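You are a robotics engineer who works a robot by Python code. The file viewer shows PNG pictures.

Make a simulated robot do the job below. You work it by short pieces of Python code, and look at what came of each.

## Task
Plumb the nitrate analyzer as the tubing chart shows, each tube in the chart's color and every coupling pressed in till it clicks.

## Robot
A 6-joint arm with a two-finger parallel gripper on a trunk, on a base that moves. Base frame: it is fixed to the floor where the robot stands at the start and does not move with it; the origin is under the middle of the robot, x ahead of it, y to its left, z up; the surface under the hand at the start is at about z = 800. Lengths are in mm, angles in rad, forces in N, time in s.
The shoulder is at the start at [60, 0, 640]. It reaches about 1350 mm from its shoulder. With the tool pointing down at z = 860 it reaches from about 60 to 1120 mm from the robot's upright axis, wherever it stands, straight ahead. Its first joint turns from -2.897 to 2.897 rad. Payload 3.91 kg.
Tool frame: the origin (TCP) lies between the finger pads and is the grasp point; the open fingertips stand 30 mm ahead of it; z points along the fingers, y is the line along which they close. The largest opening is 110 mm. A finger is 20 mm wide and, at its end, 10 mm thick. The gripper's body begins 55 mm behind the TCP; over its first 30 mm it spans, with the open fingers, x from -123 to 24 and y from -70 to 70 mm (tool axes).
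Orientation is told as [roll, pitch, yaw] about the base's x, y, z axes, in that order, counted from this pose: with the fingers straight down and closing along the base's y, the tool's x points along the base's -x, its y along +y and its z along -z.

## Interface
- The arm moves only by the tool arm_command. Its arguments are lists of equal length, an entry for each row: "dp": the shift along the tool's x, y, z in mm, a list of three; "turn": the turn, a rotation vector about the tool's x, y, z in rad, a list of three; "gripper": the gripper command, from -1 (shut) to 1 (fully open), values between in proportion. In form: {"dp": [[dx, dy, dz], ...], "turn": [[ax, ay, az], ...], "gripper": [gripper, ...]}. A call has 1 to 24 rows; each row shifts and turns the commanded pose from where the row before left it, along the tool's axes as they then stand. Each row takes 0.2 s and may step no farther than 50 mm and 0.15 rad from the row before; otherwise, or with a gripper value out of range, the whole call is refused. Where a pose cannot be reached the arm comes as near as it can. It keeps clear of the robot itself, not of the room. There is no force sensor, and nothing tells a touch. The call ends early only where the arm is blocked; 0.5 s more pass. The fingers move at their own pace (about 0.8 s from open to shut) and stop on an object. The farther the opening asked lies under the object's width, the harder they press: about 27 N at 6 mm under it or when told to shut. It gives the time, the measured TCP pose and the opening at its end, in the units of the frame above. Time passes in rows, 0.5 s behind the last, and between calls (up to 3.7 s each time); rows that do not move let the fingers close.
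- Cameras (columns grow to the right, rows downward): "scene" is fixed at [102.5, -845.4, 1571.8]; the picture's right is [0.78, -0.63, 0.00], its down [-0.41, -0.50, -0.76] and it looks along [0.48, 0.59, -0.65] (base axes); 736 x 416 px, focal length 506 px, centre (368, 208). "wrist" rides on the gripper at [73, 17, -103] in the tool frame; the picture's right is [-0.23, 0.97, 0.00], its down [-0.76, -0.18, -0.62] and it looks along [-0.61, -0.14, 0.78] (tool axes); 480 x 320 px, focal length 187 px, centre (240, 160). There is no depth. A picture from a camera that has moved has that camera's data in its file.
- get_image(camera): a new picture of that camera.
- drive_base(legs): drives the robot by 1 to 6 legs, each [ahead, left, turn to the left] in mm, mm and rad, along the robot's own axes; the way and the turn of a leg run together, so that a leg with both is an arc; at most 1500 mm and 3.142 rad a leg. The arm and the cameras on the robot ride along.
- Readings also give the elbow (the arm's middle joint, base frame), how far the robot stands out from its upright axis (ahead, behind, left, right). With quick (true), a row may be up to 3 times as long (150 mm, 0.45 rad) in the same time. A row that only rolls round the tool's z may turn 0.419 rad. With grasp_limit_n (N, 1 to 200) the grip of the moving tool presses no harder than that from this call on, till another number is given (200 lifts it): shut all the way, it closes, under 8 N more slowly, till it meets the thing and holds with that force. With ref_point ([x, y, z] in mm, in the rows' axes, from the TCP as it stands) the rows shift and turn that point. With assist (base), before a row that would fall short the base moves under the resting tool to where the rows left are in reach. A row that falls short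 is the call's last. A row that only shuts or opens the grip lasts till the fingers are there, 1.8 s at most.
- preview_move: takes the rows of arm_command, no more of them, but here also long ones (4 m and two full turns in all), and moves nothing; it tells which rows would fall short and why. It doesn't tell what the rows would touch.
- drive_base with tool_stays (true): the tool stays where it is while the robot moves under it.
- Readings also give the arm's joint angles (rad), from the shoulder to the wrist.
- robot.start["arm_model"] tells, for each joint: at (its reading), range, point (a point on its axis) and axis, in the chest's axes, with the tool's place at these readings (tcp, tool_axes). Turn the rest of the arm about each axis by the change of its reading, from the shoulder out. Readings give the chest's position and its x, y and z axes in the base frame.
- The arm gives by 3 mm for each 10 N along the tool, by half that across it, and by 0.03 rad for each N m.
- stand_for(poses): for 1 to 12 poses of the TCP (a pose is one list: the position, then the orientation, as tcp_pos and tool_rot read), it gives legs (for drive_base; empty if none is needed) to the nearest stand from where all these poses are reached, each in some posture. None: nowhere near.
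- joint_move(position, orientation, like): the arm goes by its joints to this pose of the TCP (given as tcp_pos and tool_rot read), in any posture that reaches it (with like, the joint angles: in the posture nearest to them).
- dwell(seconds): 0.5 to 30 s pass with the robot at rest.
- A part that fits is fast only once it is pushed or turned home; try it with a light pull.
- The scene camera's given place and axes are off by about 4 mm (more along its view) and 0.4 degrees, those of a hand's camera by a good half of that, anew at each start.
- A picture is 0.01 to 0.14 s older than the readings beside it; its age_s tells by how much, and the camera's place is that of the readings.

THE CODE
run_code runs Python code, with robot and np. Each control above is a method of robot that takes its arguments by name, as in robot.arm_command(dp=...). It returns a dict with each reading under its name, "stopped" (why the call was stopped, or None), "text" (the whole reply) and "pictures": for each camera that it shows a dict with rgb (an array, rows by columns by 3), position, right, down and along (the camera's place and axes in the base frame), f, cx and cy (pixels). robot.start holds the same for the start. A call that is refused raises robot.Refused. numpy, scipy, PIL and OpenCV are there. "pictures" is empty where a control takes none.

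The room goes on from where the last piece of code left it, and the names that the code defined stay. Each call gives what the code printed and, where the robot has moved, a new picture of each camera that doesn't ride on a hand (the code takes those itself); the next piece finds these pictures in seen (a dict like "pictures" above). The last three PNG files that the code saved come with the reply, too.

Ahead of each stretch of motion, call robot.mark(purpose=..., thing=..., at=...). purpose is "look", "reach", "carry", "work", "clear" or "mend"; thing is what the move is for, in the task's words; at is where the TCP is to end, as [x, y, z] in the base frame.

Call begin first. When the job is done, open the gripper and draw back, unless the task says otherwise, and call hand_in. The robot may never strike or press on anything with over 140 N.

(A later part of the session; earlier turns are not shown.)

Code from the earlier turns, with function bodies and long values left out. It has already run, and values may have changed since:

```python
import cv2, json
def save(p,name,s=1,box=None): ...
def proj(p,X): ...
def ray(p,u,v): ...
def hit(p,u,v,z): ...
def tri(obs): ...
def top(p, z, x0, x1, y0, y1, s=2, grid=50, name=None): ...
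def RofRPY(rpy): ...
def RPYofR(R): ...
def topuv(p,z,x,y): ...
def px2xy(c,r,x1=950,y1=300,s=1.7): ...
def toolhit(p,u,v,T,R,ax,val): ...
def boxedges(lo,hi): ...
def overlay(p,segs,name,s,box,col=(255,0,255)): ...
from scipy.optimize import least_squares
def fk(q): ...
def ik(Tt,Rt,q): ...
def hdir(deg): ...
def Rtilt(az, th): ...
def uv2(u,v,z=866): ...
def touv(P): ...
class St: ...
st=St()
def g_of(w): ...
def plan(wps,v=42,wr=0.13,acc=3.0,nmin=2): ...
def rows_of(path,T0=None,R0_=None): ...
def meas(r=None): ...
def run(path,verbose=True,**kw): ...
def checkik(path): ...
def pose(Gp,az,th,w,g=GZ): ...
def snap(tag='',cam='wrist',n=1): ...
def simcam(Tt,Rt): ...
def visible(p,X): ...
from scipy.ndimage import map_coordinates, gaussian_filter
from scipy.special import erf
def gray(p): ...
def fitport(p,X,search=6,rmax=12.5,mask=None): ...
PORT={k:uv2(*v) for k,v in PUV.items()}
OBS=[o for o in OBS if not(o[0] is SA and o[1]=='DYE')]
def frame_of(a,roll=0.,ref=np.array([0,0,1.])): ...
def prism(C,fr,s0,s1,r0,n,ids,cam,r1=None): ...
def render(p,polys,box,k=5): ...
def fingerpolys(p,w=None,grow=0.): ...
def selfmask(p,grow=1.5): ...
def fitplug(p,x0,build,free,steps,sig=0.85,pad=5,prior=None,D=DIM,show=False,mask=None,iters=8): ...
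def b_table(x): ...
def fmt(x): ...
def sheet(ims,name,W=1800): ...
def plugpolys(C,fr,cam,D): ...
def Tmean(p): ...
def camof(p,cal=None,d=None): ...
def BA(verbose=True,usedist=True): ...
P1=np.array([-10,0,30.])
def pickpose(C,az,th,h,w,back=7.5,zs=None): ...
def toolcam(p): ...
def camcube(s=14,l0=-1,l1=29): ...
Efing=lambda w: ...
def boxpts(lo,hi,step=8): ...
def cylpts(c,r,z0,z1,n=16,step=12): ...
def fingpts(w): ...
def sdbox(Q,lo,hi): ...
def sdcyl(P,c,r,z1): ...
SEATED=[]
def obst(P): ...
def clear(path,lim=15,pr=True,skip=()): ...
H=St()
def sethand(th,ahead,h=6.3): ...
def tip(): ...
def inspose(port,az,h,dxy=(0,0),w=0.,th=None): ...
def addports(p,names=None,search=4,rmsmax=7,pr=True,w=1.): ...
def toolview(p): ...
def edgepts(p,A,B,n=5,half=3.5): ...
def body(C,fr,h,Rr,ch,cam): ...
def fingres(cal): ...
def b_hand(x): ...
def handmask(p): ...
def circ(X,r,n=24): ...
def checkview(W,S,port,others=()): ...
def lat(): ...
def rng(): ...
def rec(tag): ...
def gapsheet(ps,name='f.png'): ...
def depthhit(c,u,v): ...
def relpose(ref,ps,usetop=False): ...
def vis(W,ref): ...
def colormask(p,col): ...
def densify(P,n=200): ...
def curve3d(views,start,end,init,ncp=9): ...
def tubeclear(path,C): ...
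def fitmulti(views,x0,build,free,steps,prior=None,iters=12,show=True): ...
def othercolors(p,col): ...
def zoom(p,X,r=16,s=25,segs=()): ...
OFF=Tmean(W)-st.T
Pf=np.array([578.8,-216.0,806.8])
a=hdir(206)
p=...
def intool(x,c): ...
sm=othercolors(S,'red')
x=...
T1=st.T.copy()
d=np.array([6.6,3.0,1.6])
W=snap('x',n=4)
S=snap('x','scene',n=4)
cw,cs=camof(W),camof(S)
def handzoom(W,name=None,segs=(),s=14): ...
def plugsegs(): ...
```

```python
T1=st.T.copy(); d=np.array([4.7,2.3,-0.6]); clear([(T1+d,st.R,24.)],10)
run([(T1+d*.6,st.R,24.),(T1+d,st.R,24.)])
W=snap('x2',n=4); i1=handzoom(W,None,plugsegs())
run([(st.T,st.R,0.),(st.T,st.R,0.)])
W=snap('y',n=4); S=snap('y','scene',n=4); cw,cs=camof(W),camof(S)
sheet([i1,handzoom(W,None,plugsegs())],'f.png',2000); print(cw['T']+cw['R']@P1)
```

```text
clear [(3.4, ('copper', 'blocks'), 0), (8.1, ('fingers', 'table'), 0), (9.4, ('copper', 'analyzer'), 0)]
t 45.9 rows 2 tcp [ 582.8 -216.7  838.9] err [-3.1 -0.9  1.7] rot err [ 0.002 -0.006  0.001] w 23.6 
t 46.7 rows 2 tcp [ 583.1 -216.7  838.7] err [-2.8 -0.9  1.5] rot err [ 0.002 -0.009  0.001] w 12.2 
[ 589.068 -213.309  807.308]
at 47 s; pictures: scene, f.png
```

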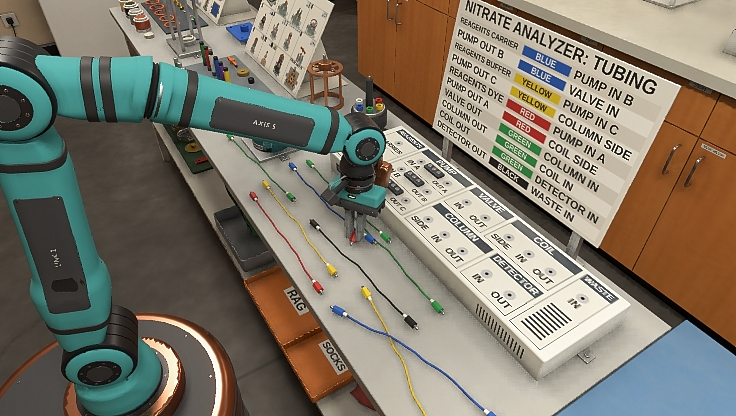

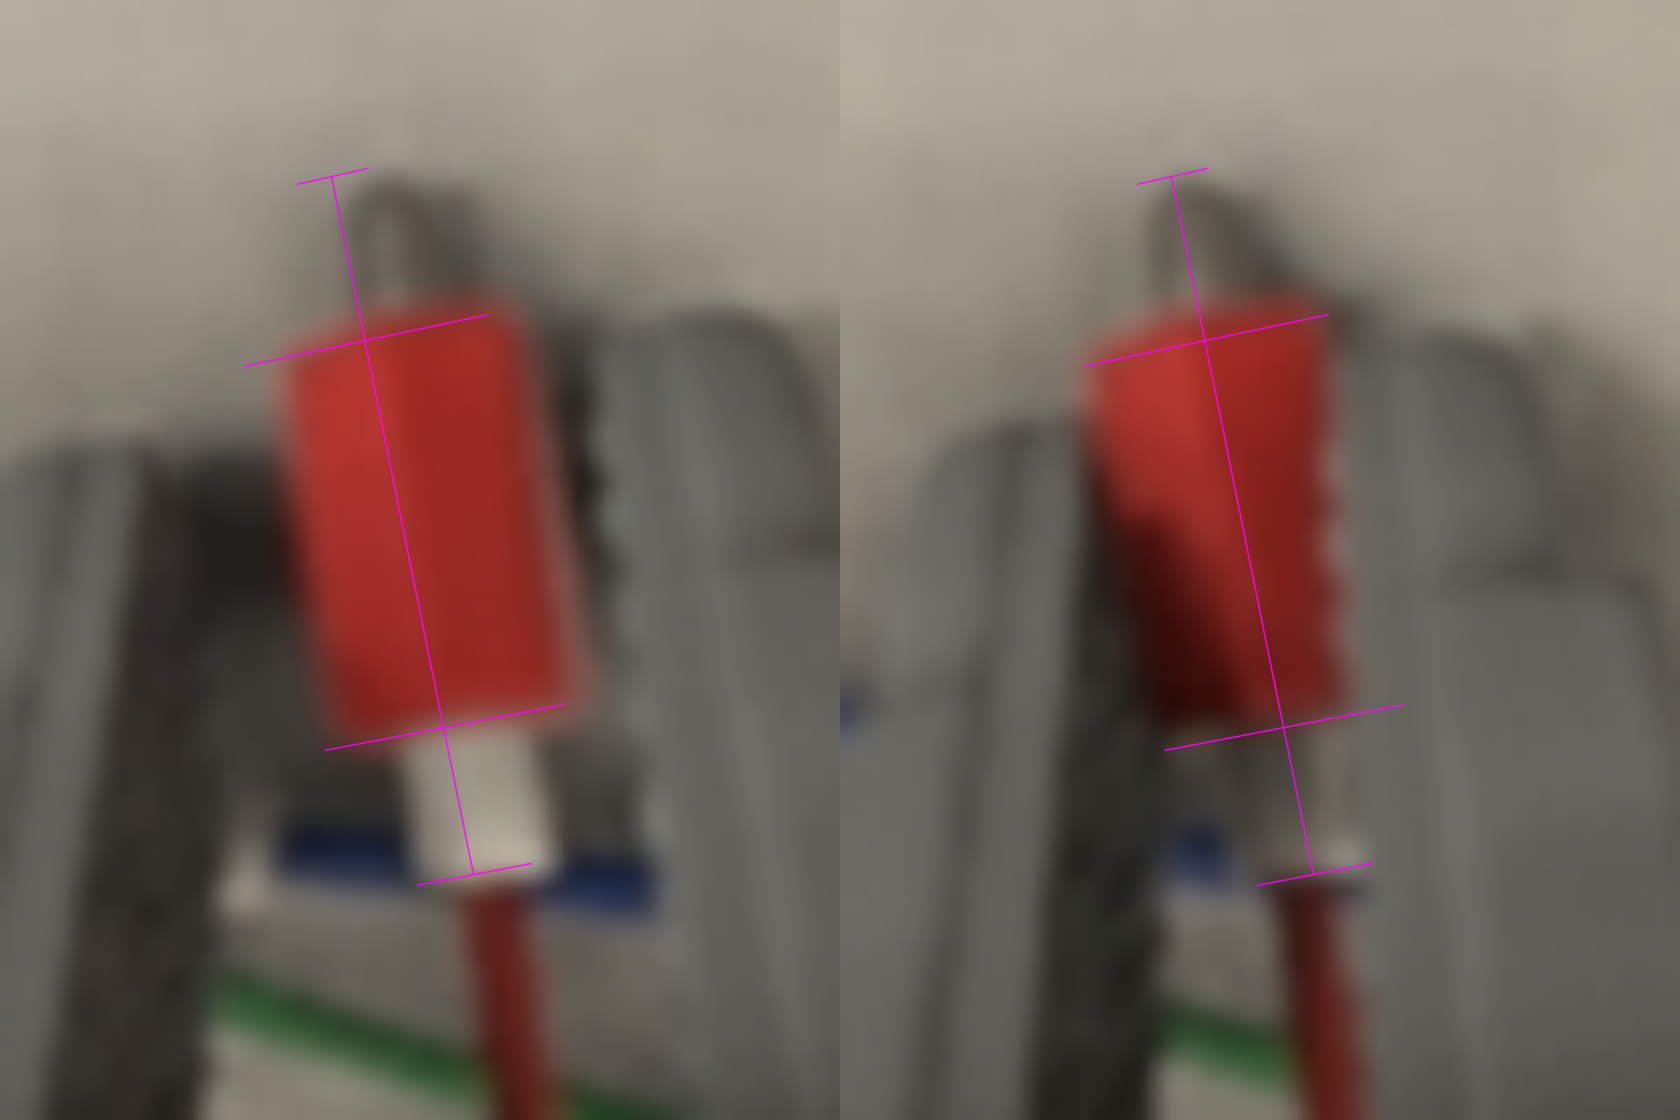

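```python
sethand(26,9.1,4.5); H.port='INA'; OFF=np.array([-1.5,1.5,1.0])
for az in (145,150,155,160,170):
    print(az,end=' '); clear([inspose('INA',az,-9,th=-58)],25)
T_,R_=st.T,st.R
robot.mark(purpose='carry',thing='red tube coupling to PUMP IN A',at=inspose('INA',155,-9,th=-58)[0].round().tolist())
wps=[(T_+[-6,-3,40],R_,0.),pose([630,-205,915],195,-15,0),pose([740,-175,945],170,-42,0),inspose('INA',155,42,dxy=(-8,2),th=-57),inspose('INA',155,12,th=-58)]
p=plan(wps,v=35); checkik(p); clear(p[1:],25)
run(p)
W=snap('z',n=4); S=snap('z','scene',n=4); checkview(W,S,'INA'); save(S,'s.png',6,(290,70,500,230)); save(W,'w.png',3)
```

```text
145 clear [(-7.9, ('cam', 'plugs'), 0), (2.5, ('fingers', 'analyzer'), 0), (3.1, ('cam', 'analyzer'), 0), (4.8, ('fingers', 'blocks'), 0), (20.1, ('wrist', 'plugs'), 0)]
150 clear [(1.5, ('cam', 'plugs'), 0), (2.5, ('fingers', 'analyzer'), 0), (3.1, ('cam', 'analyzer'), 0), (4.3, ('fingers', 'blocks'), 0)]
155 clear [(2.5, ('fingers', 'analyzer'), 0), (3.1, ('cam', 'analyzer'), 0), (4.0, ('fingers', 'blocks'), 0), (14.6, ('cam', 'plugs'), 0)]
160 clear [(2.5, ('fingers', 'analyzer'), 0), (3.7, ('cam', 'analyzer'), 0), (3.8, ('fingers', 'blocks'), 0)]
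170 clear [(2.5, ('fingers', 'analyzer'), 0), (3.8, ('fingers', 'blocks'), 0), (4.3, ('cam', 'analyzer'), 0)]
rows 16 max joint step 0.52 min j5 0.29 ok [ 0.12  0.08  1.97 -1.21  0.29  1.37]
clear [(13.7, ('fingers', 'blocks'), 14), (14.6, ('cam', 'plugs'), 14), (23.5, ('fingers', 'analyzer'), 14), (24.1, ('cam', 'analyzer'), 14)]
t 50.5 rows 16 tcp [ 813.4 -140.6  908.4] err [-1.   4.2  1.7] rot err [-0.001  0.003  0.003] w 12.2 
tip-port [ 0.97  2.59 13.03] axis [-0.098  0.043 -0.994]
at 50 s; pictures: scene, f.png, s.png, w.png
```

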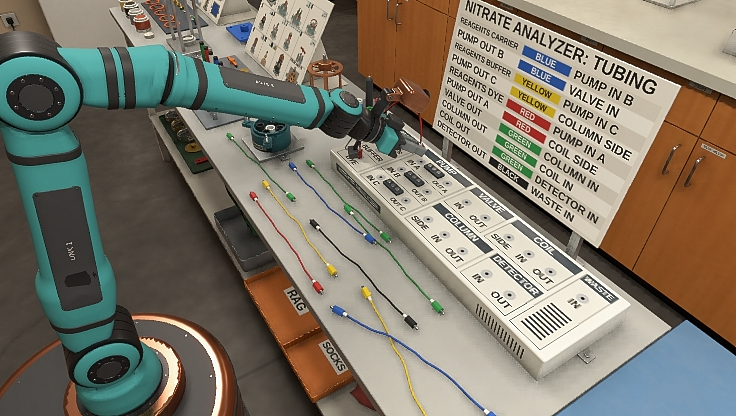

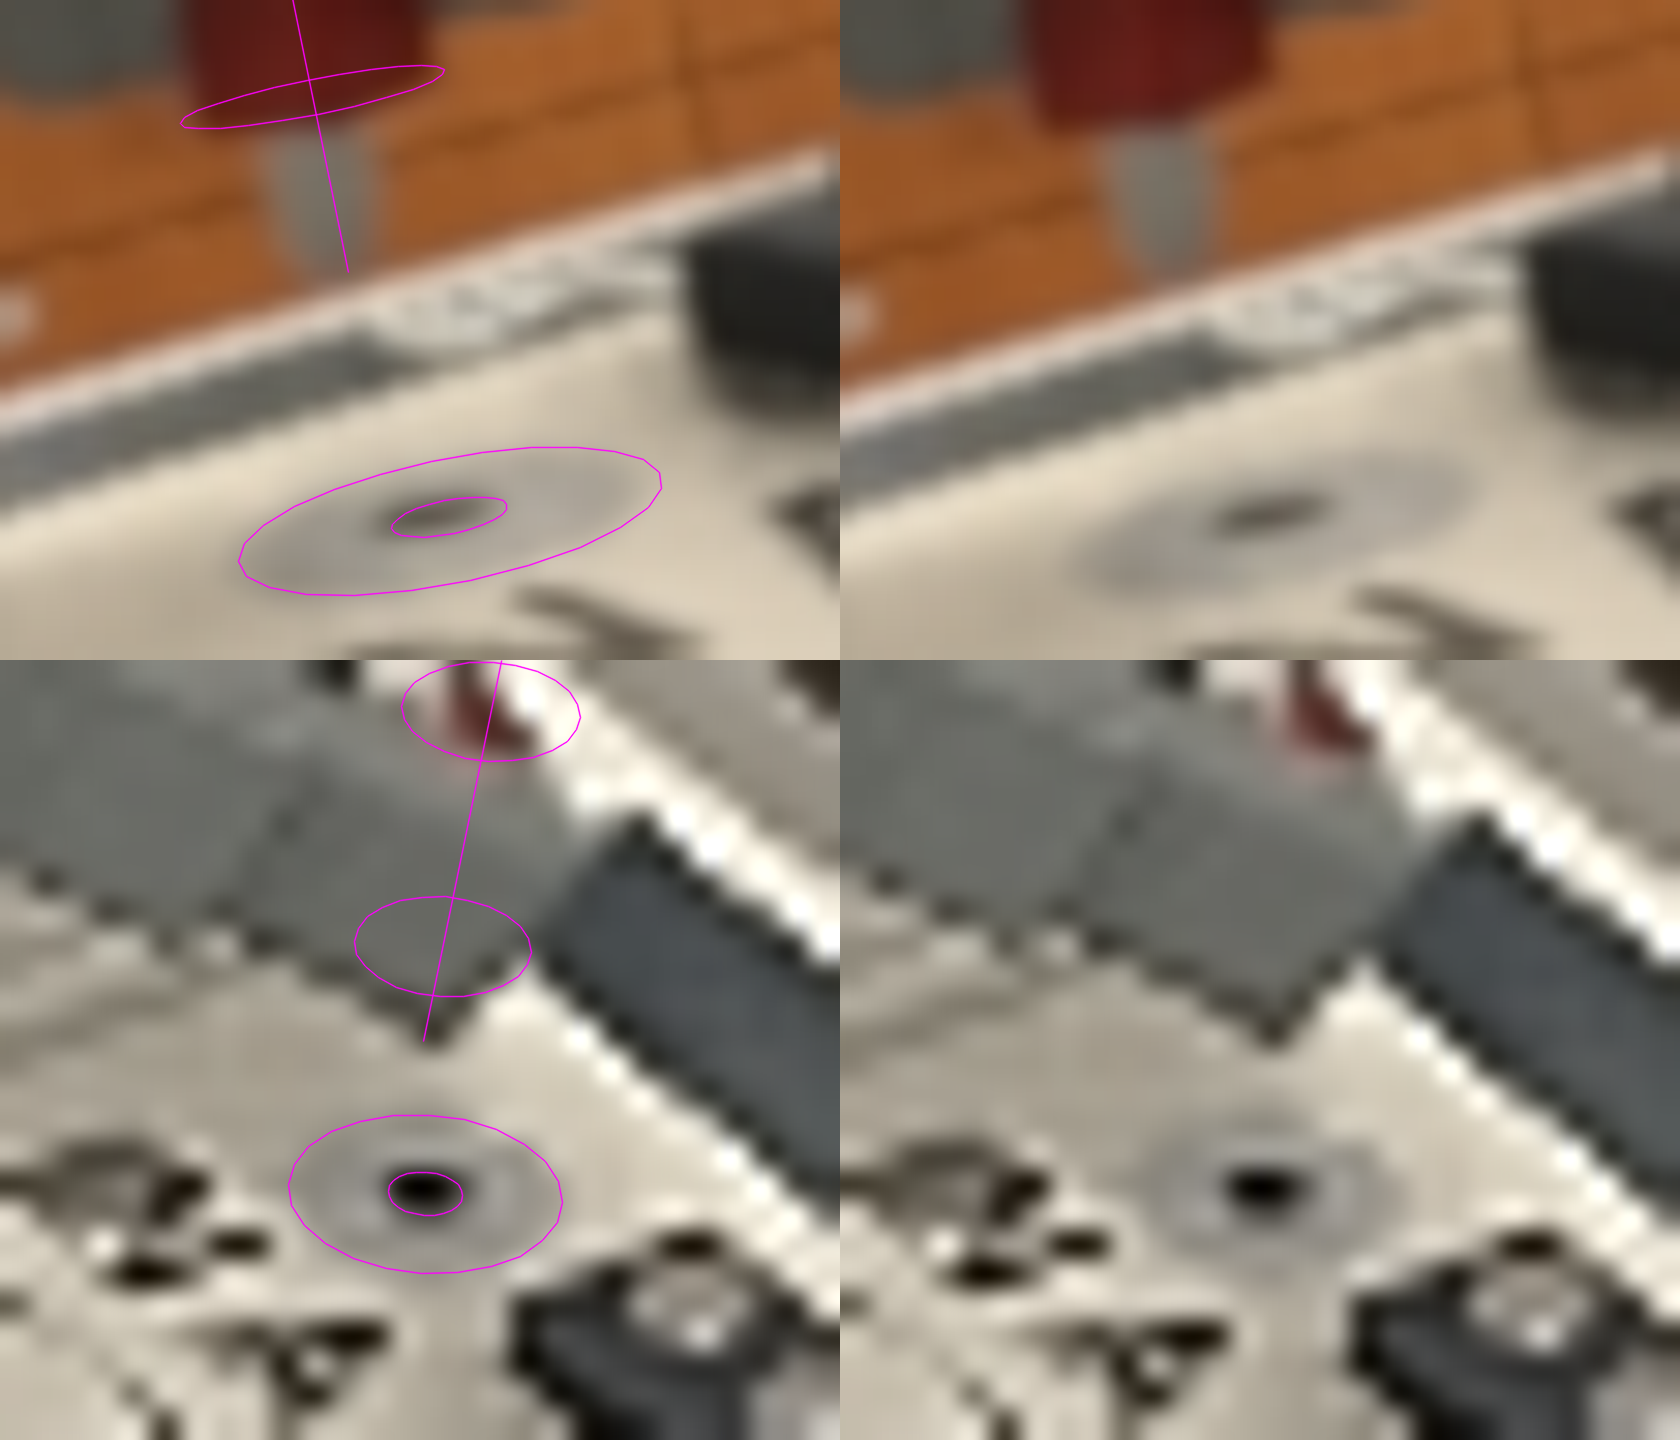

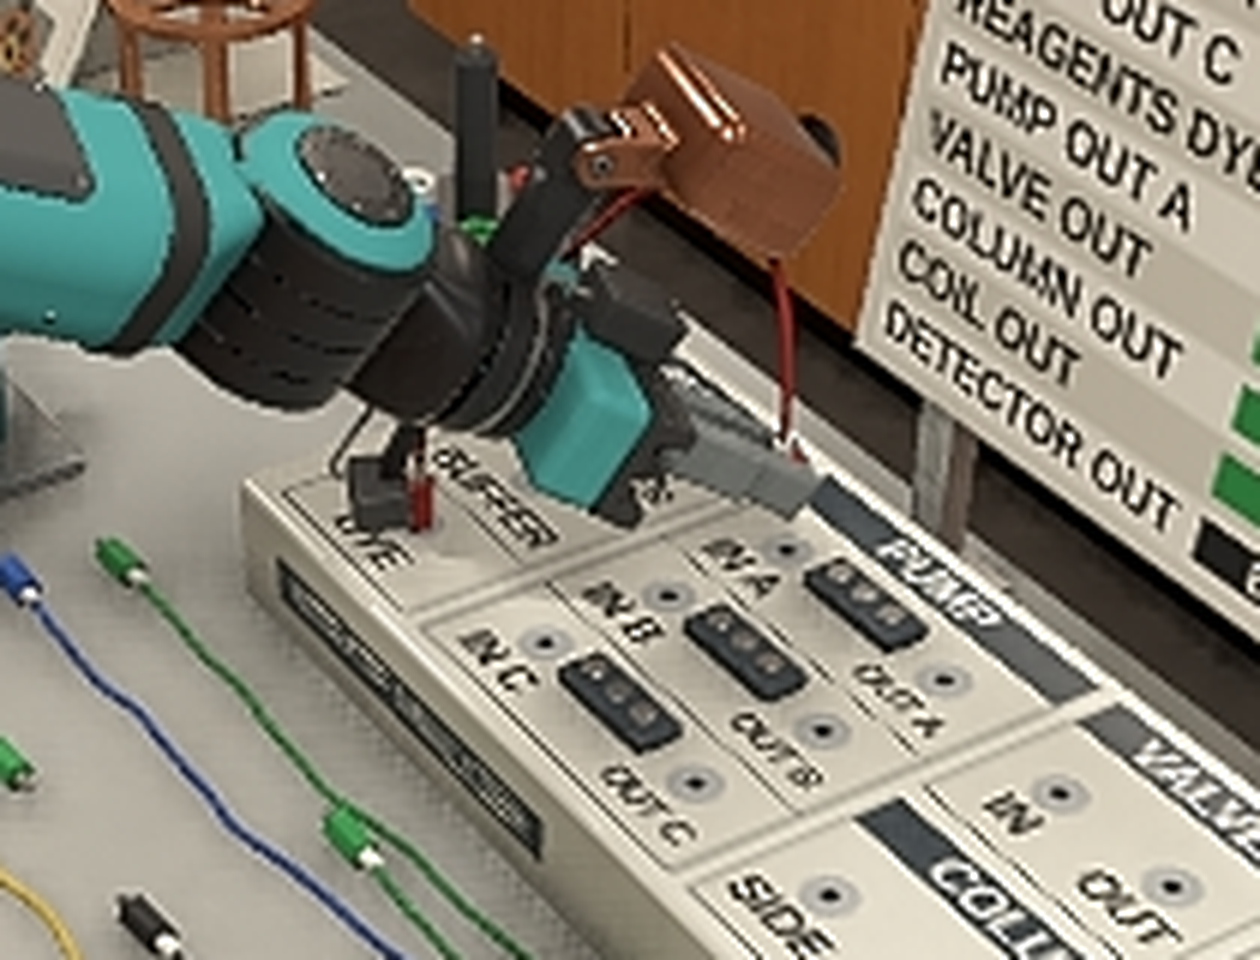

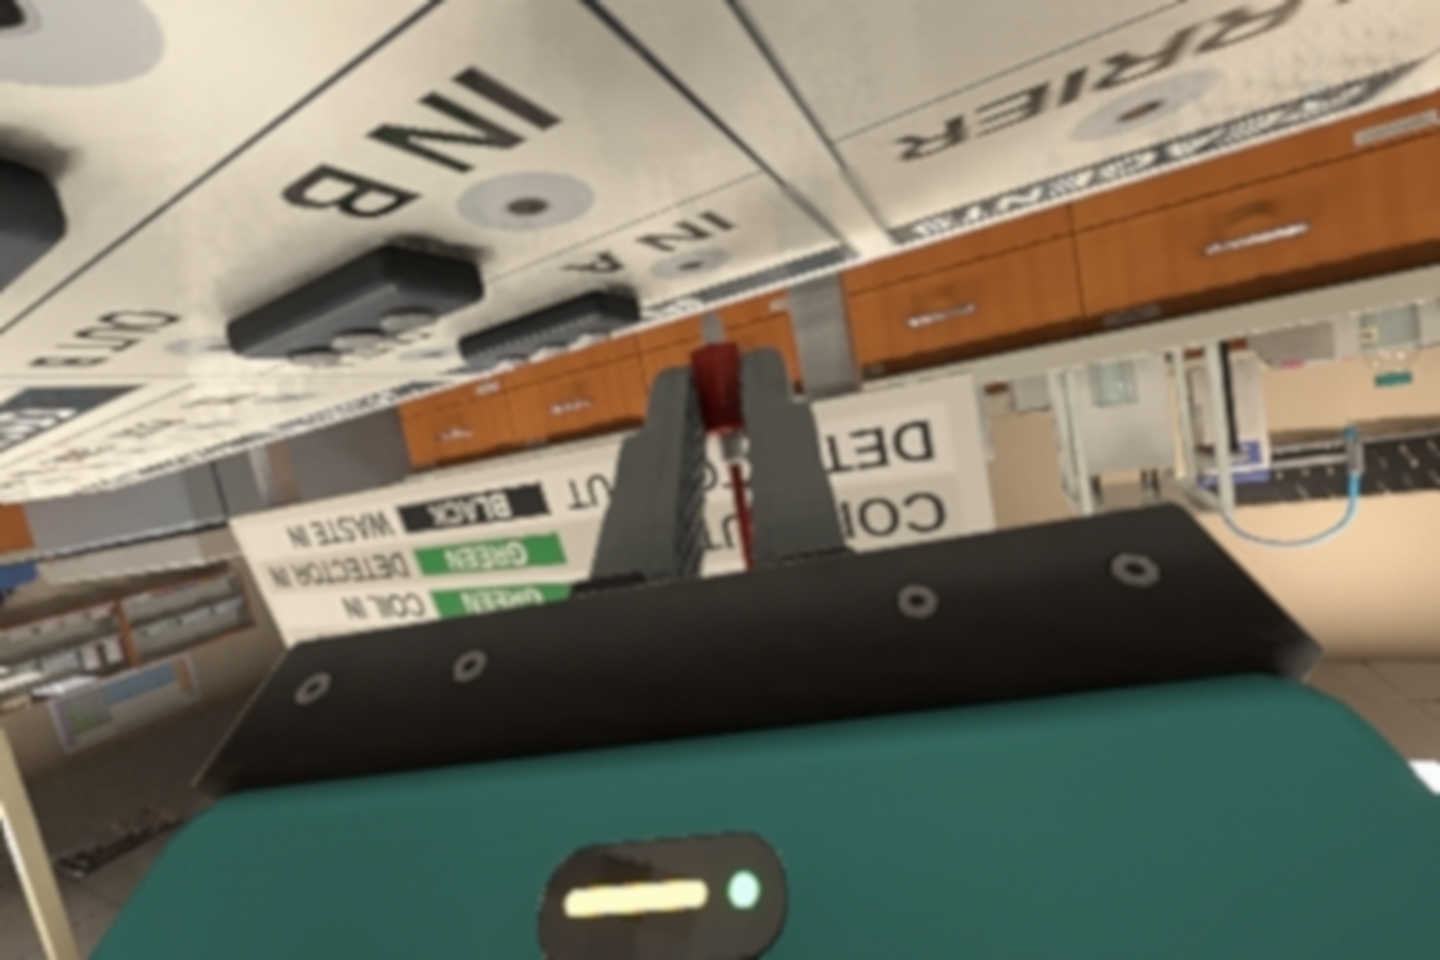

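```python
addports(W,['INA','INB','CARRIER'],rmsmax=9); BA()
cw,cs=camof(W),camof(S); Tt,Rt=cw['T'],cw['R']
tw=lambda segs:[(Tt+Rt@a,Tt+Rt@b) for a,b in segs]
Xc=Tt+Rt@H.c+[0,0,8]
E=boxedges((-10,-6.9-10,8),(10,-6.9,30))
g=lambda im:(255*(im/255.)**0.8).astype(np.uint8)
sheet([g(zoom(cs,Xc,15,28,tw(plugsegs()+E))),g(zoom(cs,Xc,15,28)),g(handzoom(W,None,plugsegs(),12)),g(handzoom(W,None,(),12))],'f.png',1700)
print('tip-port',Tt+Rt@tip()-PORT['INA'])
```

```text
INA [230.74  88.43] e [ 1.73 -0.09] rms 8.3 [218. -79. -58.] [ 3.2 12.6  0.8] True
INB [175.91  68.93] e [2.5 0.7] rms 4.1 [196. -97. -27.] [ 3.2 11.4  0.8] True
CARRIER [380.08  37.04] e [0.29 0.61] rms 5.4 [195. -82. -23.] [ 3.4 11.2  0.7] True
{'dc': array([-0.677, -1.332,  2.345]), 'dr': array([-0.001,  0.001, -0.   ]), 'sc': array([ 2.339, -3.272, -3.071]), 'sr': array([-0.004, -0.001,  0.004]), 'ztop': np.float64(859.9908), 'zpl': np.float64(805.834)} sd [0.262 0.216 0.422 0.001 0.002 0.001 1.794 1.28  1.685 0.001 0.002 0.002 0.406 0.583] cost 60 87
D wrist 1 rms 0.09 [ 0.6  0.  -0.1 -0.  -0.3 -0.2]
v wrist 1 rms 0.01 [-0.1 -0.  -0.2  0.5  0.6 -0.6]
z wrist 3 rms 0.04 [-0.7 -0.2  0.2  0.4 -1.  -0.7]
start scene 30 rms 0.23 
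box (407, 132, 437, 162) 28
box (407, 132, 437, 162) 28
tip-port [-0.309  1.906 13.041]
at 50 s; pictures: f.png
```

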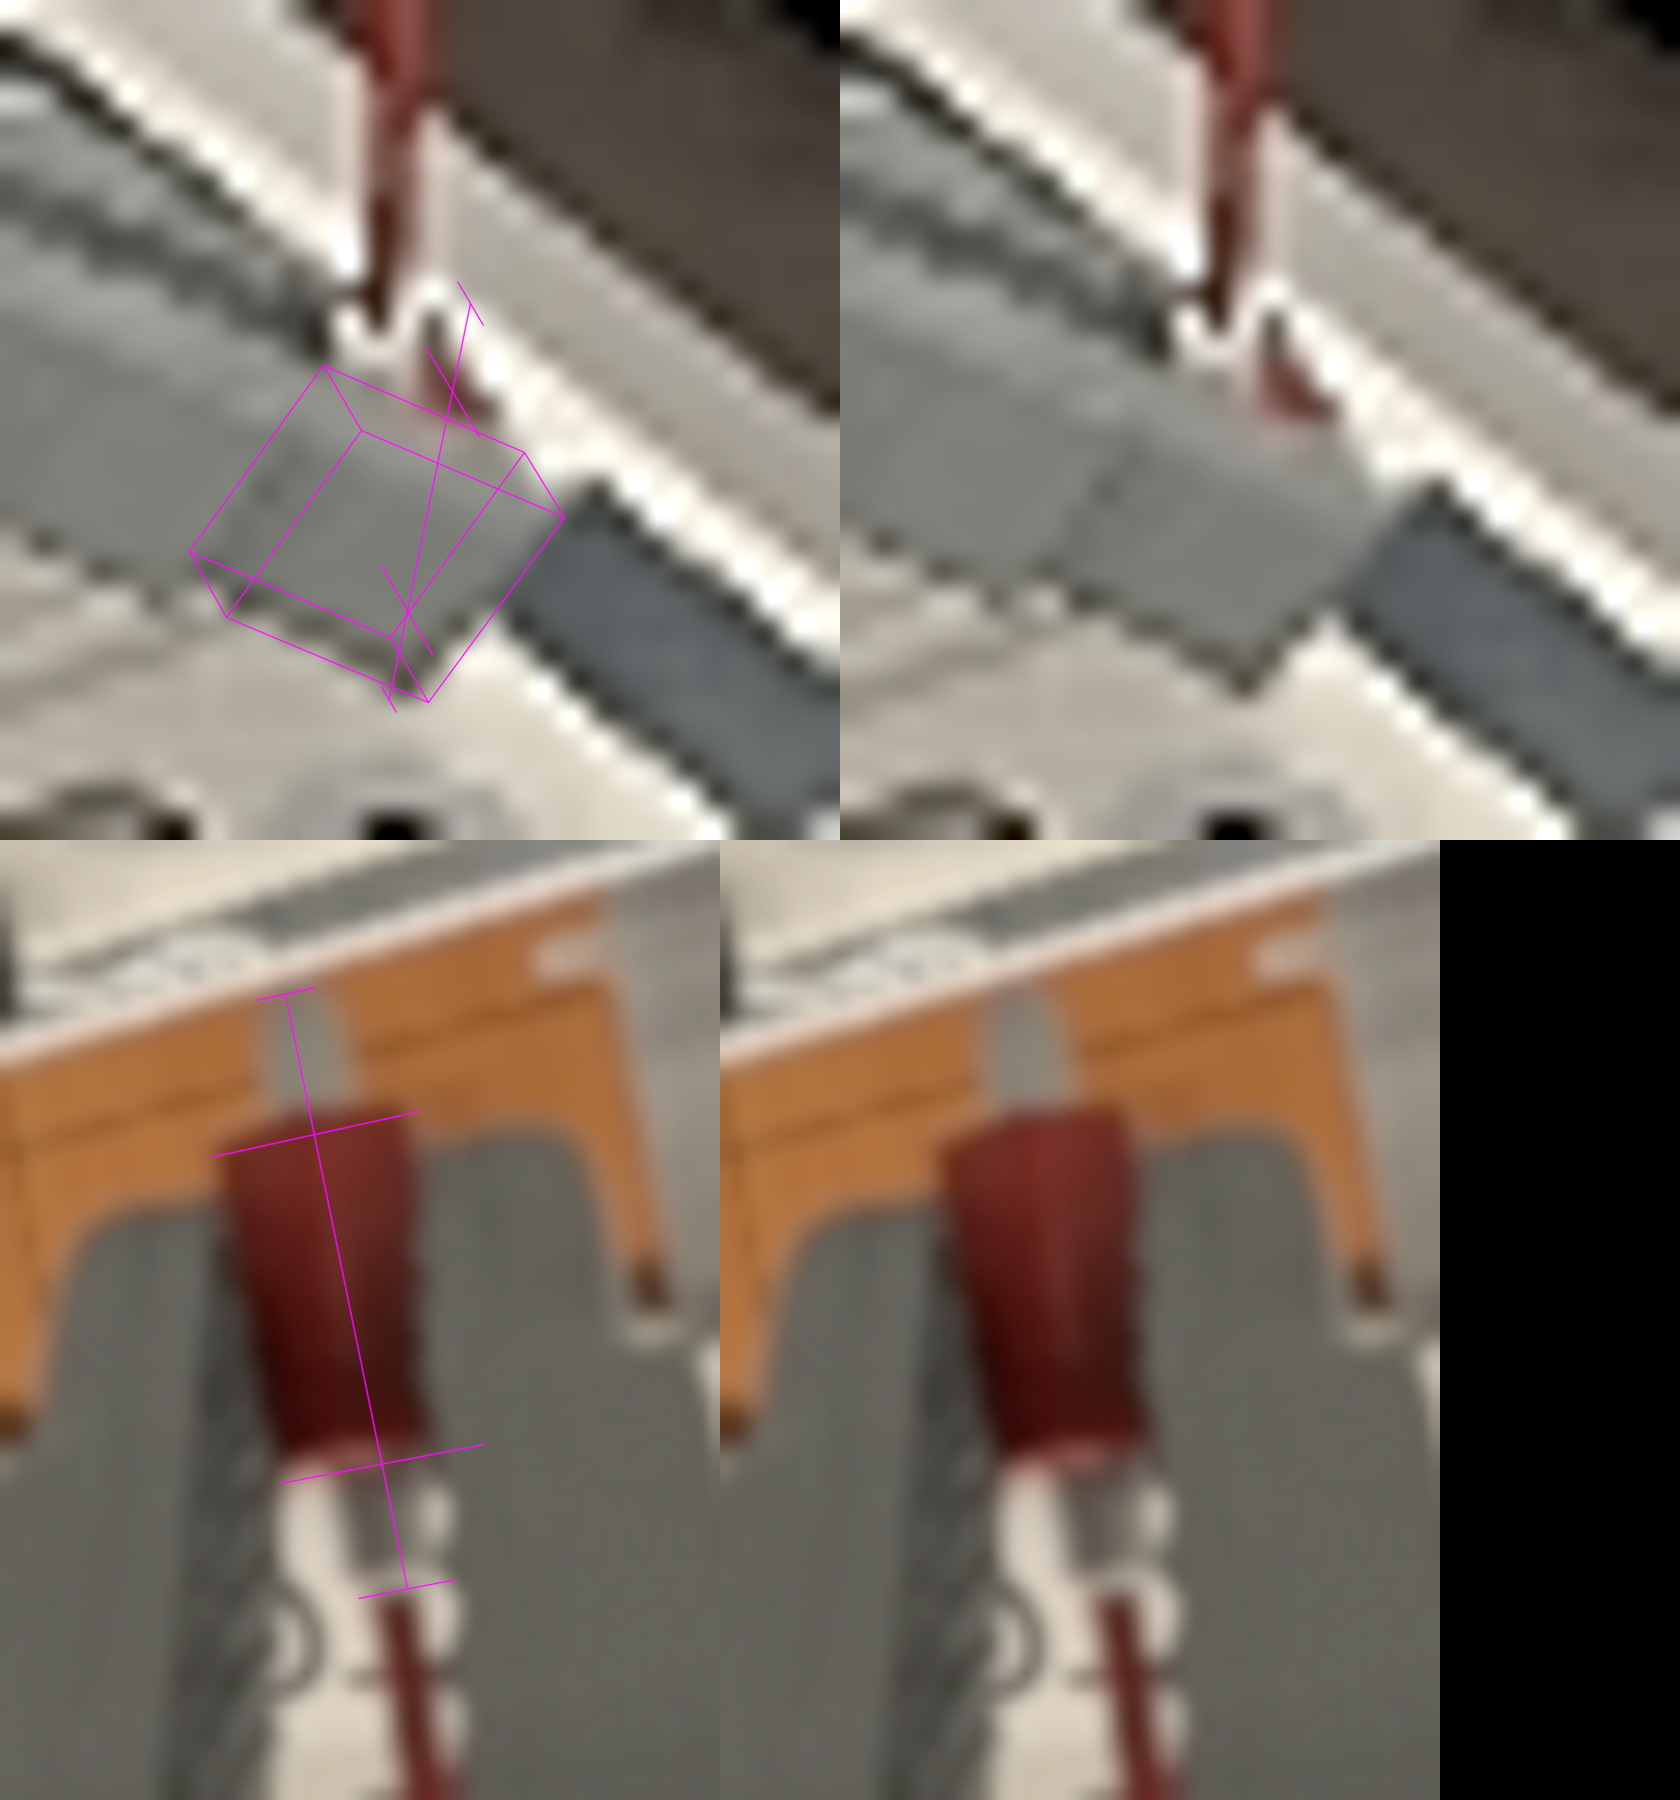

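```python
def solvehand(W,S,wt,we,st_=None,se=None,prior=None,x0=None,soff=(0,0)):
    """tip/collar-end pixels in wrist (wt,we) and scene (st_,se)"""
    cw=toolview(W); cs=toolcam(S) if S is not None else None
    def pts(z):
        t=np.radians(z[2]); a=np.array([np.cos(t),0,np.sin(t)]); dn=np.array([-np.sin(t),0,np.cos(t)]); C=P1+z[0]*a-z[1]*dn+[0,z[3],0]; a=a+[0,z[4]/57.3,0]
        return C+20*a,C-19.7*a
    def res(z):
        t,e=pts(z); r=[(proj(cw,t)-wt)/.3,(proj(cw,e)-we)/.3,[(z[3]-.2)/.25,(z[4]-1)/1.2]]
        if st_ is not None: r.append((proj(cs,t)+soff-st_)/[.3,.7])
        if se is not None: r.append((proj(cs,e)+soff-se)/[.3,.7])
        if prior: r.append([(z[2]-prior[0])/prior[1]])
        return np.concatenate(r)
    s=least_squares(res,[9,5,30,0,0]); sd=np.sqrt(np.diag(np.linalg.inv(s.jac.T@s.jac))); print('s,h,th,y,yaw',s.x.round(2),'sd',sd.round(2),'res',s.fun.round(1)); return s.x
z=solvehand(W,S,(236.8,104.1),(245,154.7),None,(407+380/28,132+305/28),prior=(38,4),soff=(-.25,0))
sethand(z[2],z[0],z[1]); OFF=cw['T']-st.T; print(OFF)
robot.mark(purpose='look',thing='pin of the red coupling over PUMP IN A',at=inspose('INA',141,15)[0].round().tolist())
p=plan([inspose('INA',141,15)],wr=0.1); clear(p,15); run(p)
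W=snap('z2',n=4); S=snap('z2','scene',n=4); cw,cs=camof(W),camof(S); Tt,Rt=cw['T'],cw['R']; Xc=Tt+Rt@H.c+[0,0,4]
sheet([g(zoom(cs,Xc,15,28,tw(plugsegs()+E))),g(zoom(cs,Xc,15,28))],'f.png',1700)
```

```text
s,h,th,y,yaw [ 8.15  9.48 37.6   0.35  1.1 ] sd [0.25 0.6  1.67 0.14 0.46] res [-0.3  0.2 -0.2 -0.   0.6  0.1  0.1  0.7 -0.1]
[-1.127  3.885  2.26 ]
clear [(5.9, ('cam', 'plugs'), 1)]
t 51.8 rows 5 tcp [ 819.4 -142.6  913. ] err [-0.5  1.   1.7] rot err [0.001 0.    0.002] w 12.2 
box (408, 134, 438, 164) 28
box (408, 134, 438, 164) 28
at 52 s; pictures: scene, f.png
```

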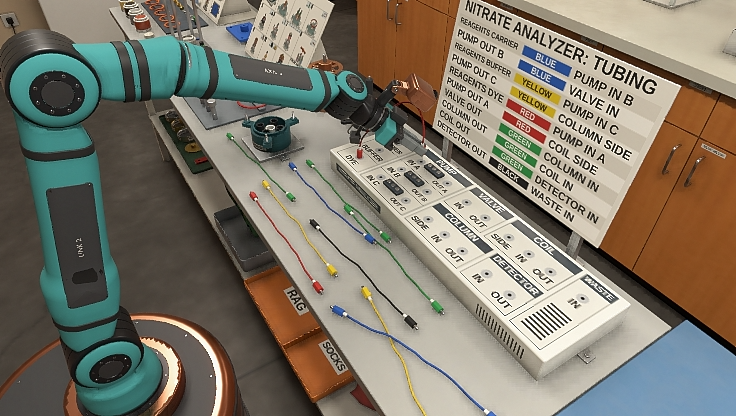

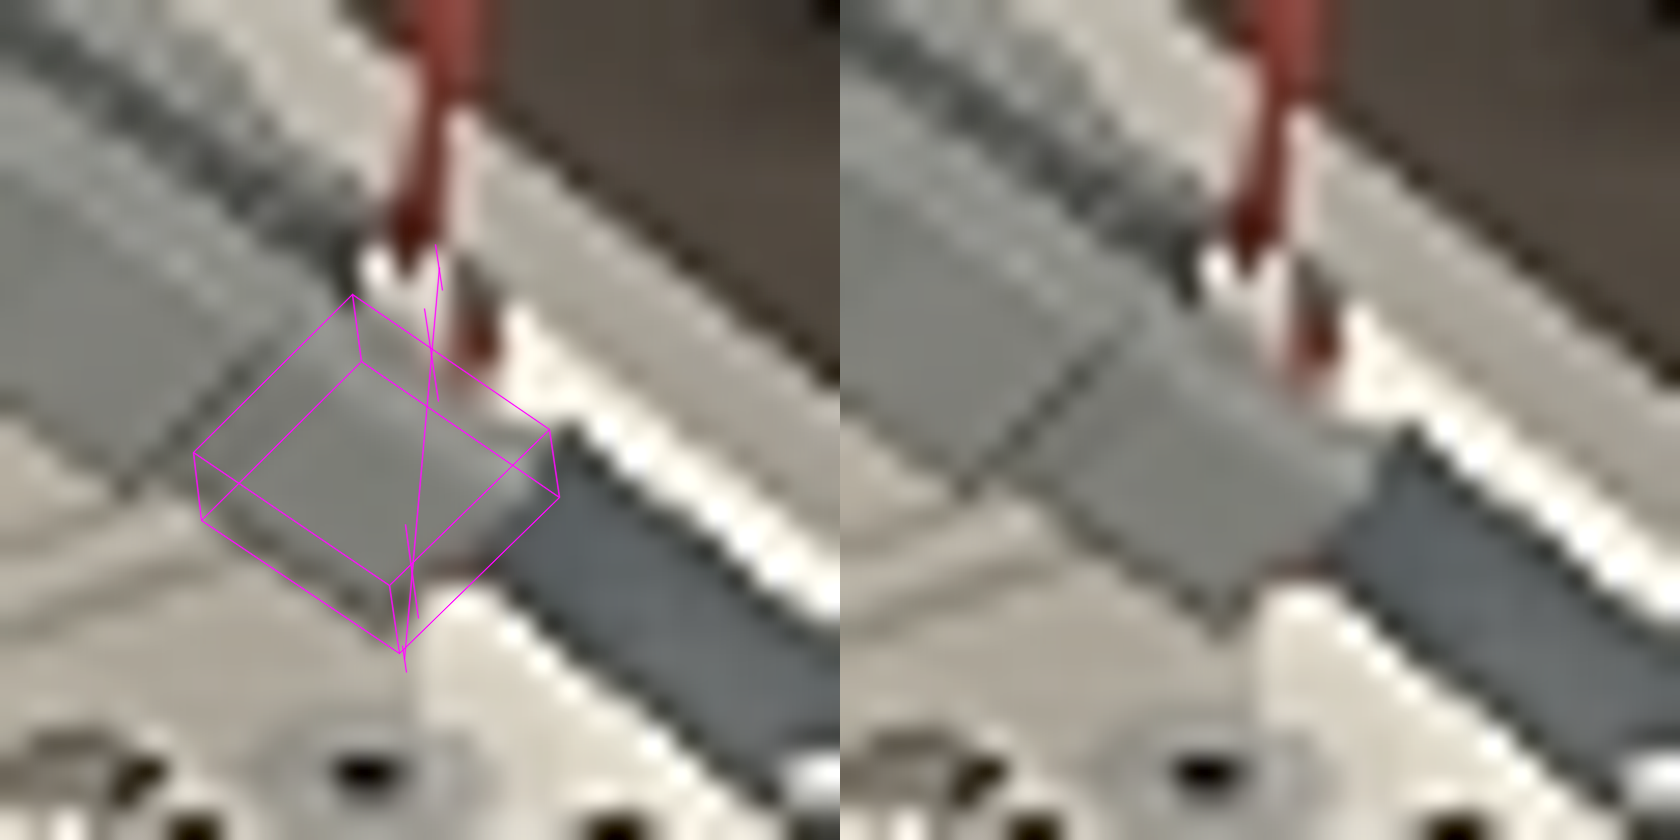

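```python
def pnp(W,names=None,pr=True,rmsmax=9):
    n0=len(OBS); W.pop('d',None); got=addports(W,names,rmsmax=rmsmax,pr=pr); oo=OBS[n0:]
    if not oo: print('no ports'); return camof(W)
    X=np.array([PORT[o[1]] for o in oo]); uv=np.array([o[2] for o in oo]); sc=np.array([.6,.6,.6,.002,.002,.002])
    def res(z):
        e=((proj(camof(W,d=z*sc),X)-uv)/0.18).ravel(); return np.r_[e/np.sqrt(np.sqrt(1+(e/2.5)**2)),z]
    s=least_squares(res,np.zeros(6)); W['d']=s.x*sc; print('pnp',got,(W['d']*[1,1,1,1e3,1e3,1e3]).round(1),'res',(s.fun[:-6]*.18).round(2)); return camof(W)
cw=pnp(W,['INA','INB','CARRIER','INC','OUTA','OUTB','BUFFER']); print('off',cw['T']-st.T)
robot.mark(purpose='carry',thing='red tube coupling to PUMP IN A',at=inspose('INA',154,-9)[0].round().tolist())
OFF=np.array([-1.1,3.0,2.0])
p=plan([inspose('INA',154,14),inspose('INA',154,7)],wr=0.1,v=8); clear(p,12); run(p)
W=snap('z3',n=4); S=snap('z3','scene',n=4); cw=pnp(W,['INA','INB','CARRIER','OUTA','OUTB']); print('off',cw['T']-st.T); checkview(W,S,'INA')
```

```text
INA [235.1   85.47] e [-0.14  0.5 ] rms 8.9 [217. -97. -65.] [ 3.1 13.2  1.1] True
INB [163.44  66.17] e [0.69 1.54] rms 5.6 [ 195. -133.  -21.] [ 3.1 11.   0.9] True
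OUTA [176.37 119.04] e [ 7.64 -1.51] rms 13.4 [ 208. -198.  -49.] [ 4.7 16.8  1.4] False
OUTB [116.5  115.83] e [ 9.57 -1.99] rms 16.8 [ 256134. -255948.    -107.] [39.1 11.5 -1.5] False
pnp ['INA', 'INB'] [-0.6  0.7 -0.2  0.2 -1.5 -0.3] res [ 0.1   0.21 -0.07 -0.14]
off [-1.857  1.425  1.065]
clear [(10.4, ('fingers', 'blocks'), 5)]
t 53.5 rows 6 tcp [ 816.3 -145.6  905.6] err [-1.1  1.   2.1] rot err [ 0.004 -0.002  0.001] w 12.1 
INA [236.49  96.61] e [-0.02  1.96] rms 8.9 [161. -68. -35.] [ 3.4 11.2  0.8] True
INB [180.56  72.28] e [-0.32  3.71] rms 5.2 [176. -98. -18.] [ 3.3 11.3  0.7] False
CARRIER [387.28  40.94] e [-2.03  3.27] rms 6.1 [190. -89. -28.] [ 3.3 11.6  0.8] False
OUTA [119.51 129.62] e [-31.25   3.22] rms 20.2 [ 54.   0. 118.] [ 2.8 35.8  0. ] False
OUTB [ 90.02 116.04] e [ 8.42 -4.72] rms 20.8 [ -6376. -13844.   6550.] [ 0.8 47.2  6.5] False
pnp ['INA'] [-0.2  0.5 -1.2  0.3  0.4  0.1] res [ 0.   -0.09]
off [-1.249  0.927  0.551]
tip-port [-0.06 -1.89  5.55] axis [ 0.002  0.004 -1.   ]
at 53 s; pictures: scene, f.png
```

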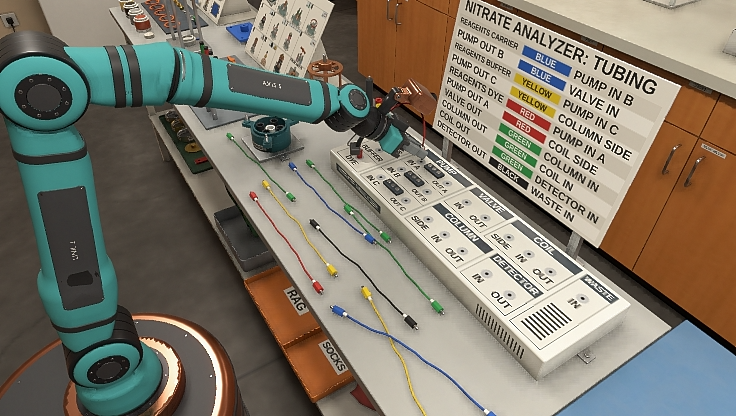

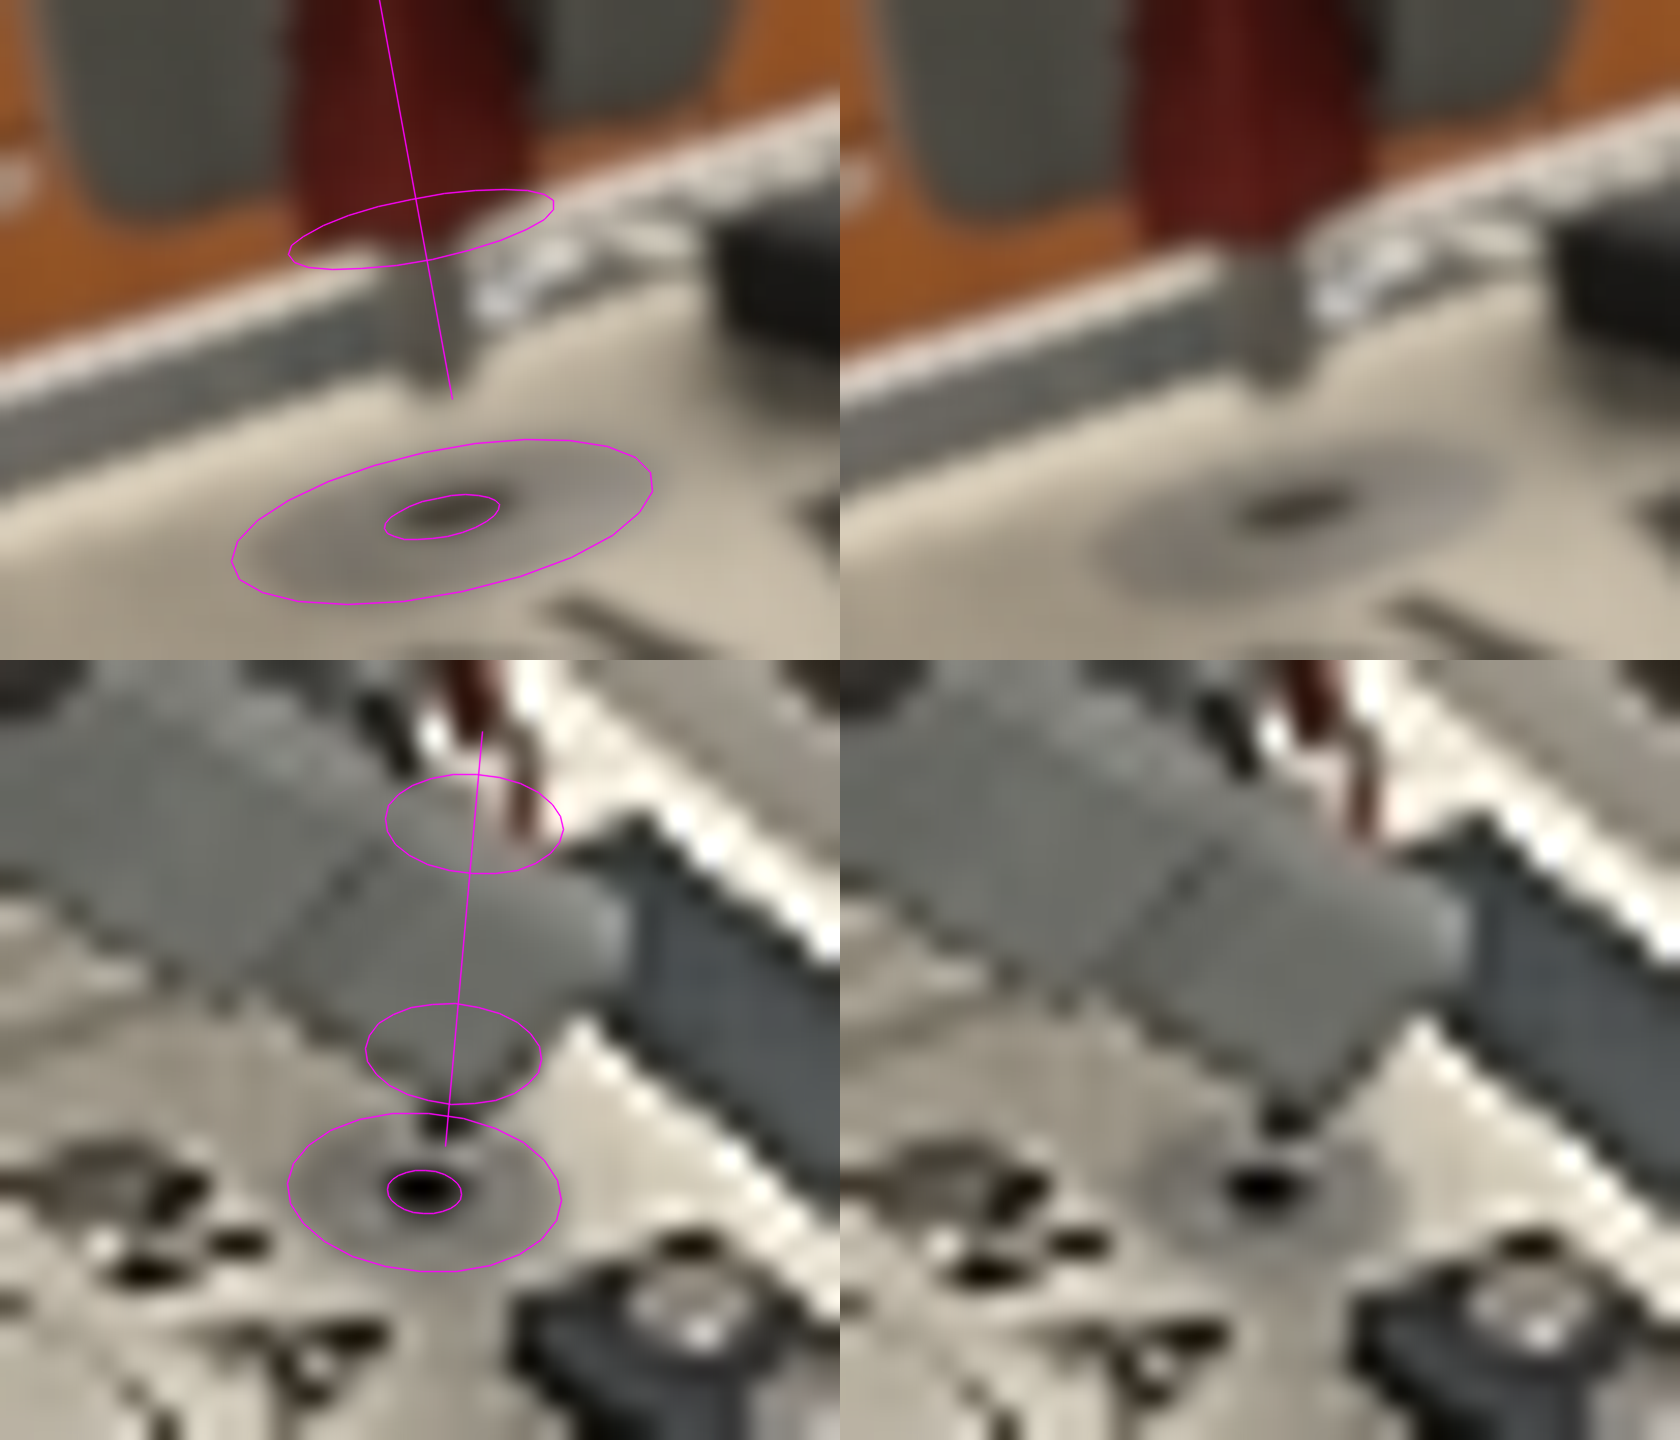

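```python
def fitport(p,X,search=6,rmax=12.5,mask=None):
    g=gray(p); X=np.array(X,float); c=proj(p,X)
    J=np.stack([proj(p,X+[1,0,0])-c,proj(p,X+[0,1,0])-c],1); Ji=np.linalg.inv(J)
    if not(4<c[0]<g.shape[1]-4 and 4<c[1]<g.shape[0]-4): return None
    gs=gaussian_filter(g,0.9)-gaussian_filter(g,3.0); U,V=np.meshgrid(np.arange(g.shape[1])+.5,np.arange(g.shape[0])+.5)
    def rr(c): d=np.stack([U-c[0],V-c[1]],-1)@Ji.T; return np.hypot(d[...,0],d[...,1])
    dist=np.linalg.norm(X-p['position']); m=np.hypot(U-c[0],V-c[1])<max(2.,min(search,2.6)*p['f']/dist)
    i=np.argmin(np.where(m,gs,1e9)); c=np.array([U.flat[i],V.flat[i]]); X=hit(p,c[0],c[1],X[2])
    m=cv2.dilate((rr(c)<rmax-1).astype(np.uint8),np.ones((3,3),np.uint8))>0
    if mask is not None: m&=~mask
    if m.sum()<20: return None
    ys,xs=np.where(m); x0,x1,y0,y1=max(xs.min()-5,0),xs.max()+6,max(ys.min()-5,0),ys.max()+6
    sub=np.log(g[y0:y1,x0:x1]+20)*200; mm=m[y0:y1,x0:x1]; k=3
    UU,VV=np.meshgrid(x0+(np.arange(sub.shape[1]*k)+.5)/k,y0+(np.arange(sub.shape[0]*k)+.5)/k)
    D=p['along']+((UU-p['cx'])/p['f'])[...,None]*p['right']+((VV-p['cy'])/p['f'])[...,None]*p['down']
    tt=(X[2]-p['position'][2])/np.minimum(D[...,2],-1e-3); Pw=p['position']+D*tt[...,None]
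    du=(U-c[0])[y0:y1,x0:x1][mm]/10; dv=(V-c[1])[y0:y1,x0:x1][mm]/10
    def basis(x):
        r=np.hypot(Pw[...,0]-x[0],Pw[...,1]-x[1]); gr=np.hypot(*np.gradient(r))+1e-3; out=[]
        for rad in (x[2],x[3]):
            b=gaussian_filter(0.5*(1-erf((r-rad)/np.maximum(gr,.1))),abs(x[4])*k); out.append(b.reshape(sub.shape[0],k,sub.shape[1],k).mean((1,3))[mm])
        return np.stack([np.ones(mm.sum())]+out+[du,dv,du*du],1)
    def res(x,full=False):
        B=basis(x); co=np.linalg.lstsq(B,sub[mm],rcond=None)[0]; r_=B@co-sub[mm]
        if full: return r_,co
        return np.r_[r_,(x[2]-3.1)*40,(x[3]-11)*40,(x[4]-.8)*40]
    s=least_squares(res,[X[0],X[1],3.1,11,0.8],loss='soft_l1',f_scale=6,x_scale=[1,1,1,1,.3],max_nfev=25)
    r_,co=res(s.x,True)
    return proj(p,[s.x[0],s.x[1],X[2]]),np.sqrt((r_**2).mean()),co[:3],s.x
def addports(p,names=None,search=4,rmsmax=9,pr=True,w=1.):
    c=camof(p); sm=selfmask(c,3); out=[]; om=None
    for col in ('red','blue','green','yellow'):
        mm=colormask(p,col)>0.07; om=mm if om is None else om|mm
    om=cv2.dilate(om.astype(np.uint8),np.ones((5,5),np.uint8))>0
    for k in (names or PORT):
        X=PORT[k]; dd=X-c['position']
        if k in SEATED or dd@c['along']<20 or -dd[2]/np.linalg.norm(dd)<0.15 or np.linalg.norm(dd)>420: continue
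        ring=proj(c,X+9*np.array([[1,0,0],[0,1,0],[-1,0,0],[0,-1,0],[.7,.7,0],[-.7,.7,0],[.7,-.7,0],[-.7,-.7,0],[0,0,0]]))
        if (ring<1).any() or (ring[:,0]>479).any() or (ring[:,1]>319).any() or (sm|om)[ring[:,1].astype(int),ring[:,0].astype(int)].sum()>1: continue
        f=fitport(c,X,search=search,mask=sm|om)
        if f is None: continue
        e=f[0]-proj(c,X); ok=f[1]<rmsmax and -70<f[2][2]<-8 and -400<f[2][1]<-40 and np.abs(e).max()<2.6*c['f']/np.linalg.norm(dd)+.7 and abs(f[3][2]-3.1)<.8 and abs(f[3][3]-11)<1.5
        if pr: print(' ',k,f[0].round(2),'e',e.round(2),'rms',round(f[1],1),f[2].round(),f[3][2:].round(1),ok)
        if ok: OBS.append((p,k,f[0],w)); out.append(k)
    return out
H.y=0.75
def tip(): return H.c+H.a*20.+np.array([0,H.y,0])
OBS[:]=[o for o in OBS if o[0] is not W]
cw=pnp(W); e=cw['T']+cw['R']@tip()-PORT['INA']; print('lat',e@lat(),'rng',e@rng(),'z',e[2])
```

```text
CARRIER [387.19  41.29] e [-2.13  3.62] rms 4.2 [1059. -135.  -19.] [ 3.2 11.2  0.7] True
  INA [235.73  97.03] e [-0.78  2.38] rms 10.1 [1042. -125.  -41.] [ 3.2 11.   0.7] False
  INB [180.51  72.29] e [-0.37  3.72] rms 4.4 [1060. -164.  -23.] [ 3.1 11.5  0.8] True
  OUTA [147.29 129.06] e [-3.47  2.66] rms 26.9 [1110. -670.  446.] [ 9.8 11.1  1.9] False
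  OUTB [ 87.39 118.28] e [ 5.79 -2.48] rms 22.3 [1244. -660. -237.] [ 2.9 23.8  2.3] False
  VIN [103.55 143.11] e [0.48 1.33] rms 3.4 [1089.  -81.  -30.] [ 3.  11.1  0.8] True
  VOUT [ 78.76 152.42] e [0.38 1.17] rms 4.7 [1085.  -82.  -22.] [ 3.1 11.   0.6] True
pnp ['CARRIER', 'INB', 'VIN', 'VOUT'] [-0.4  1.1 -1.3  0.4  0.3 -0.7] res [ 0.01 -0.04  0.04 -0.02 -0.14 -0.    0.07 -0.02]
lat -0.5068439678193342 rng 0.3647011421967459 z 5.510018707401741
at 53 s; pictures: none, as the robot has not moved
```

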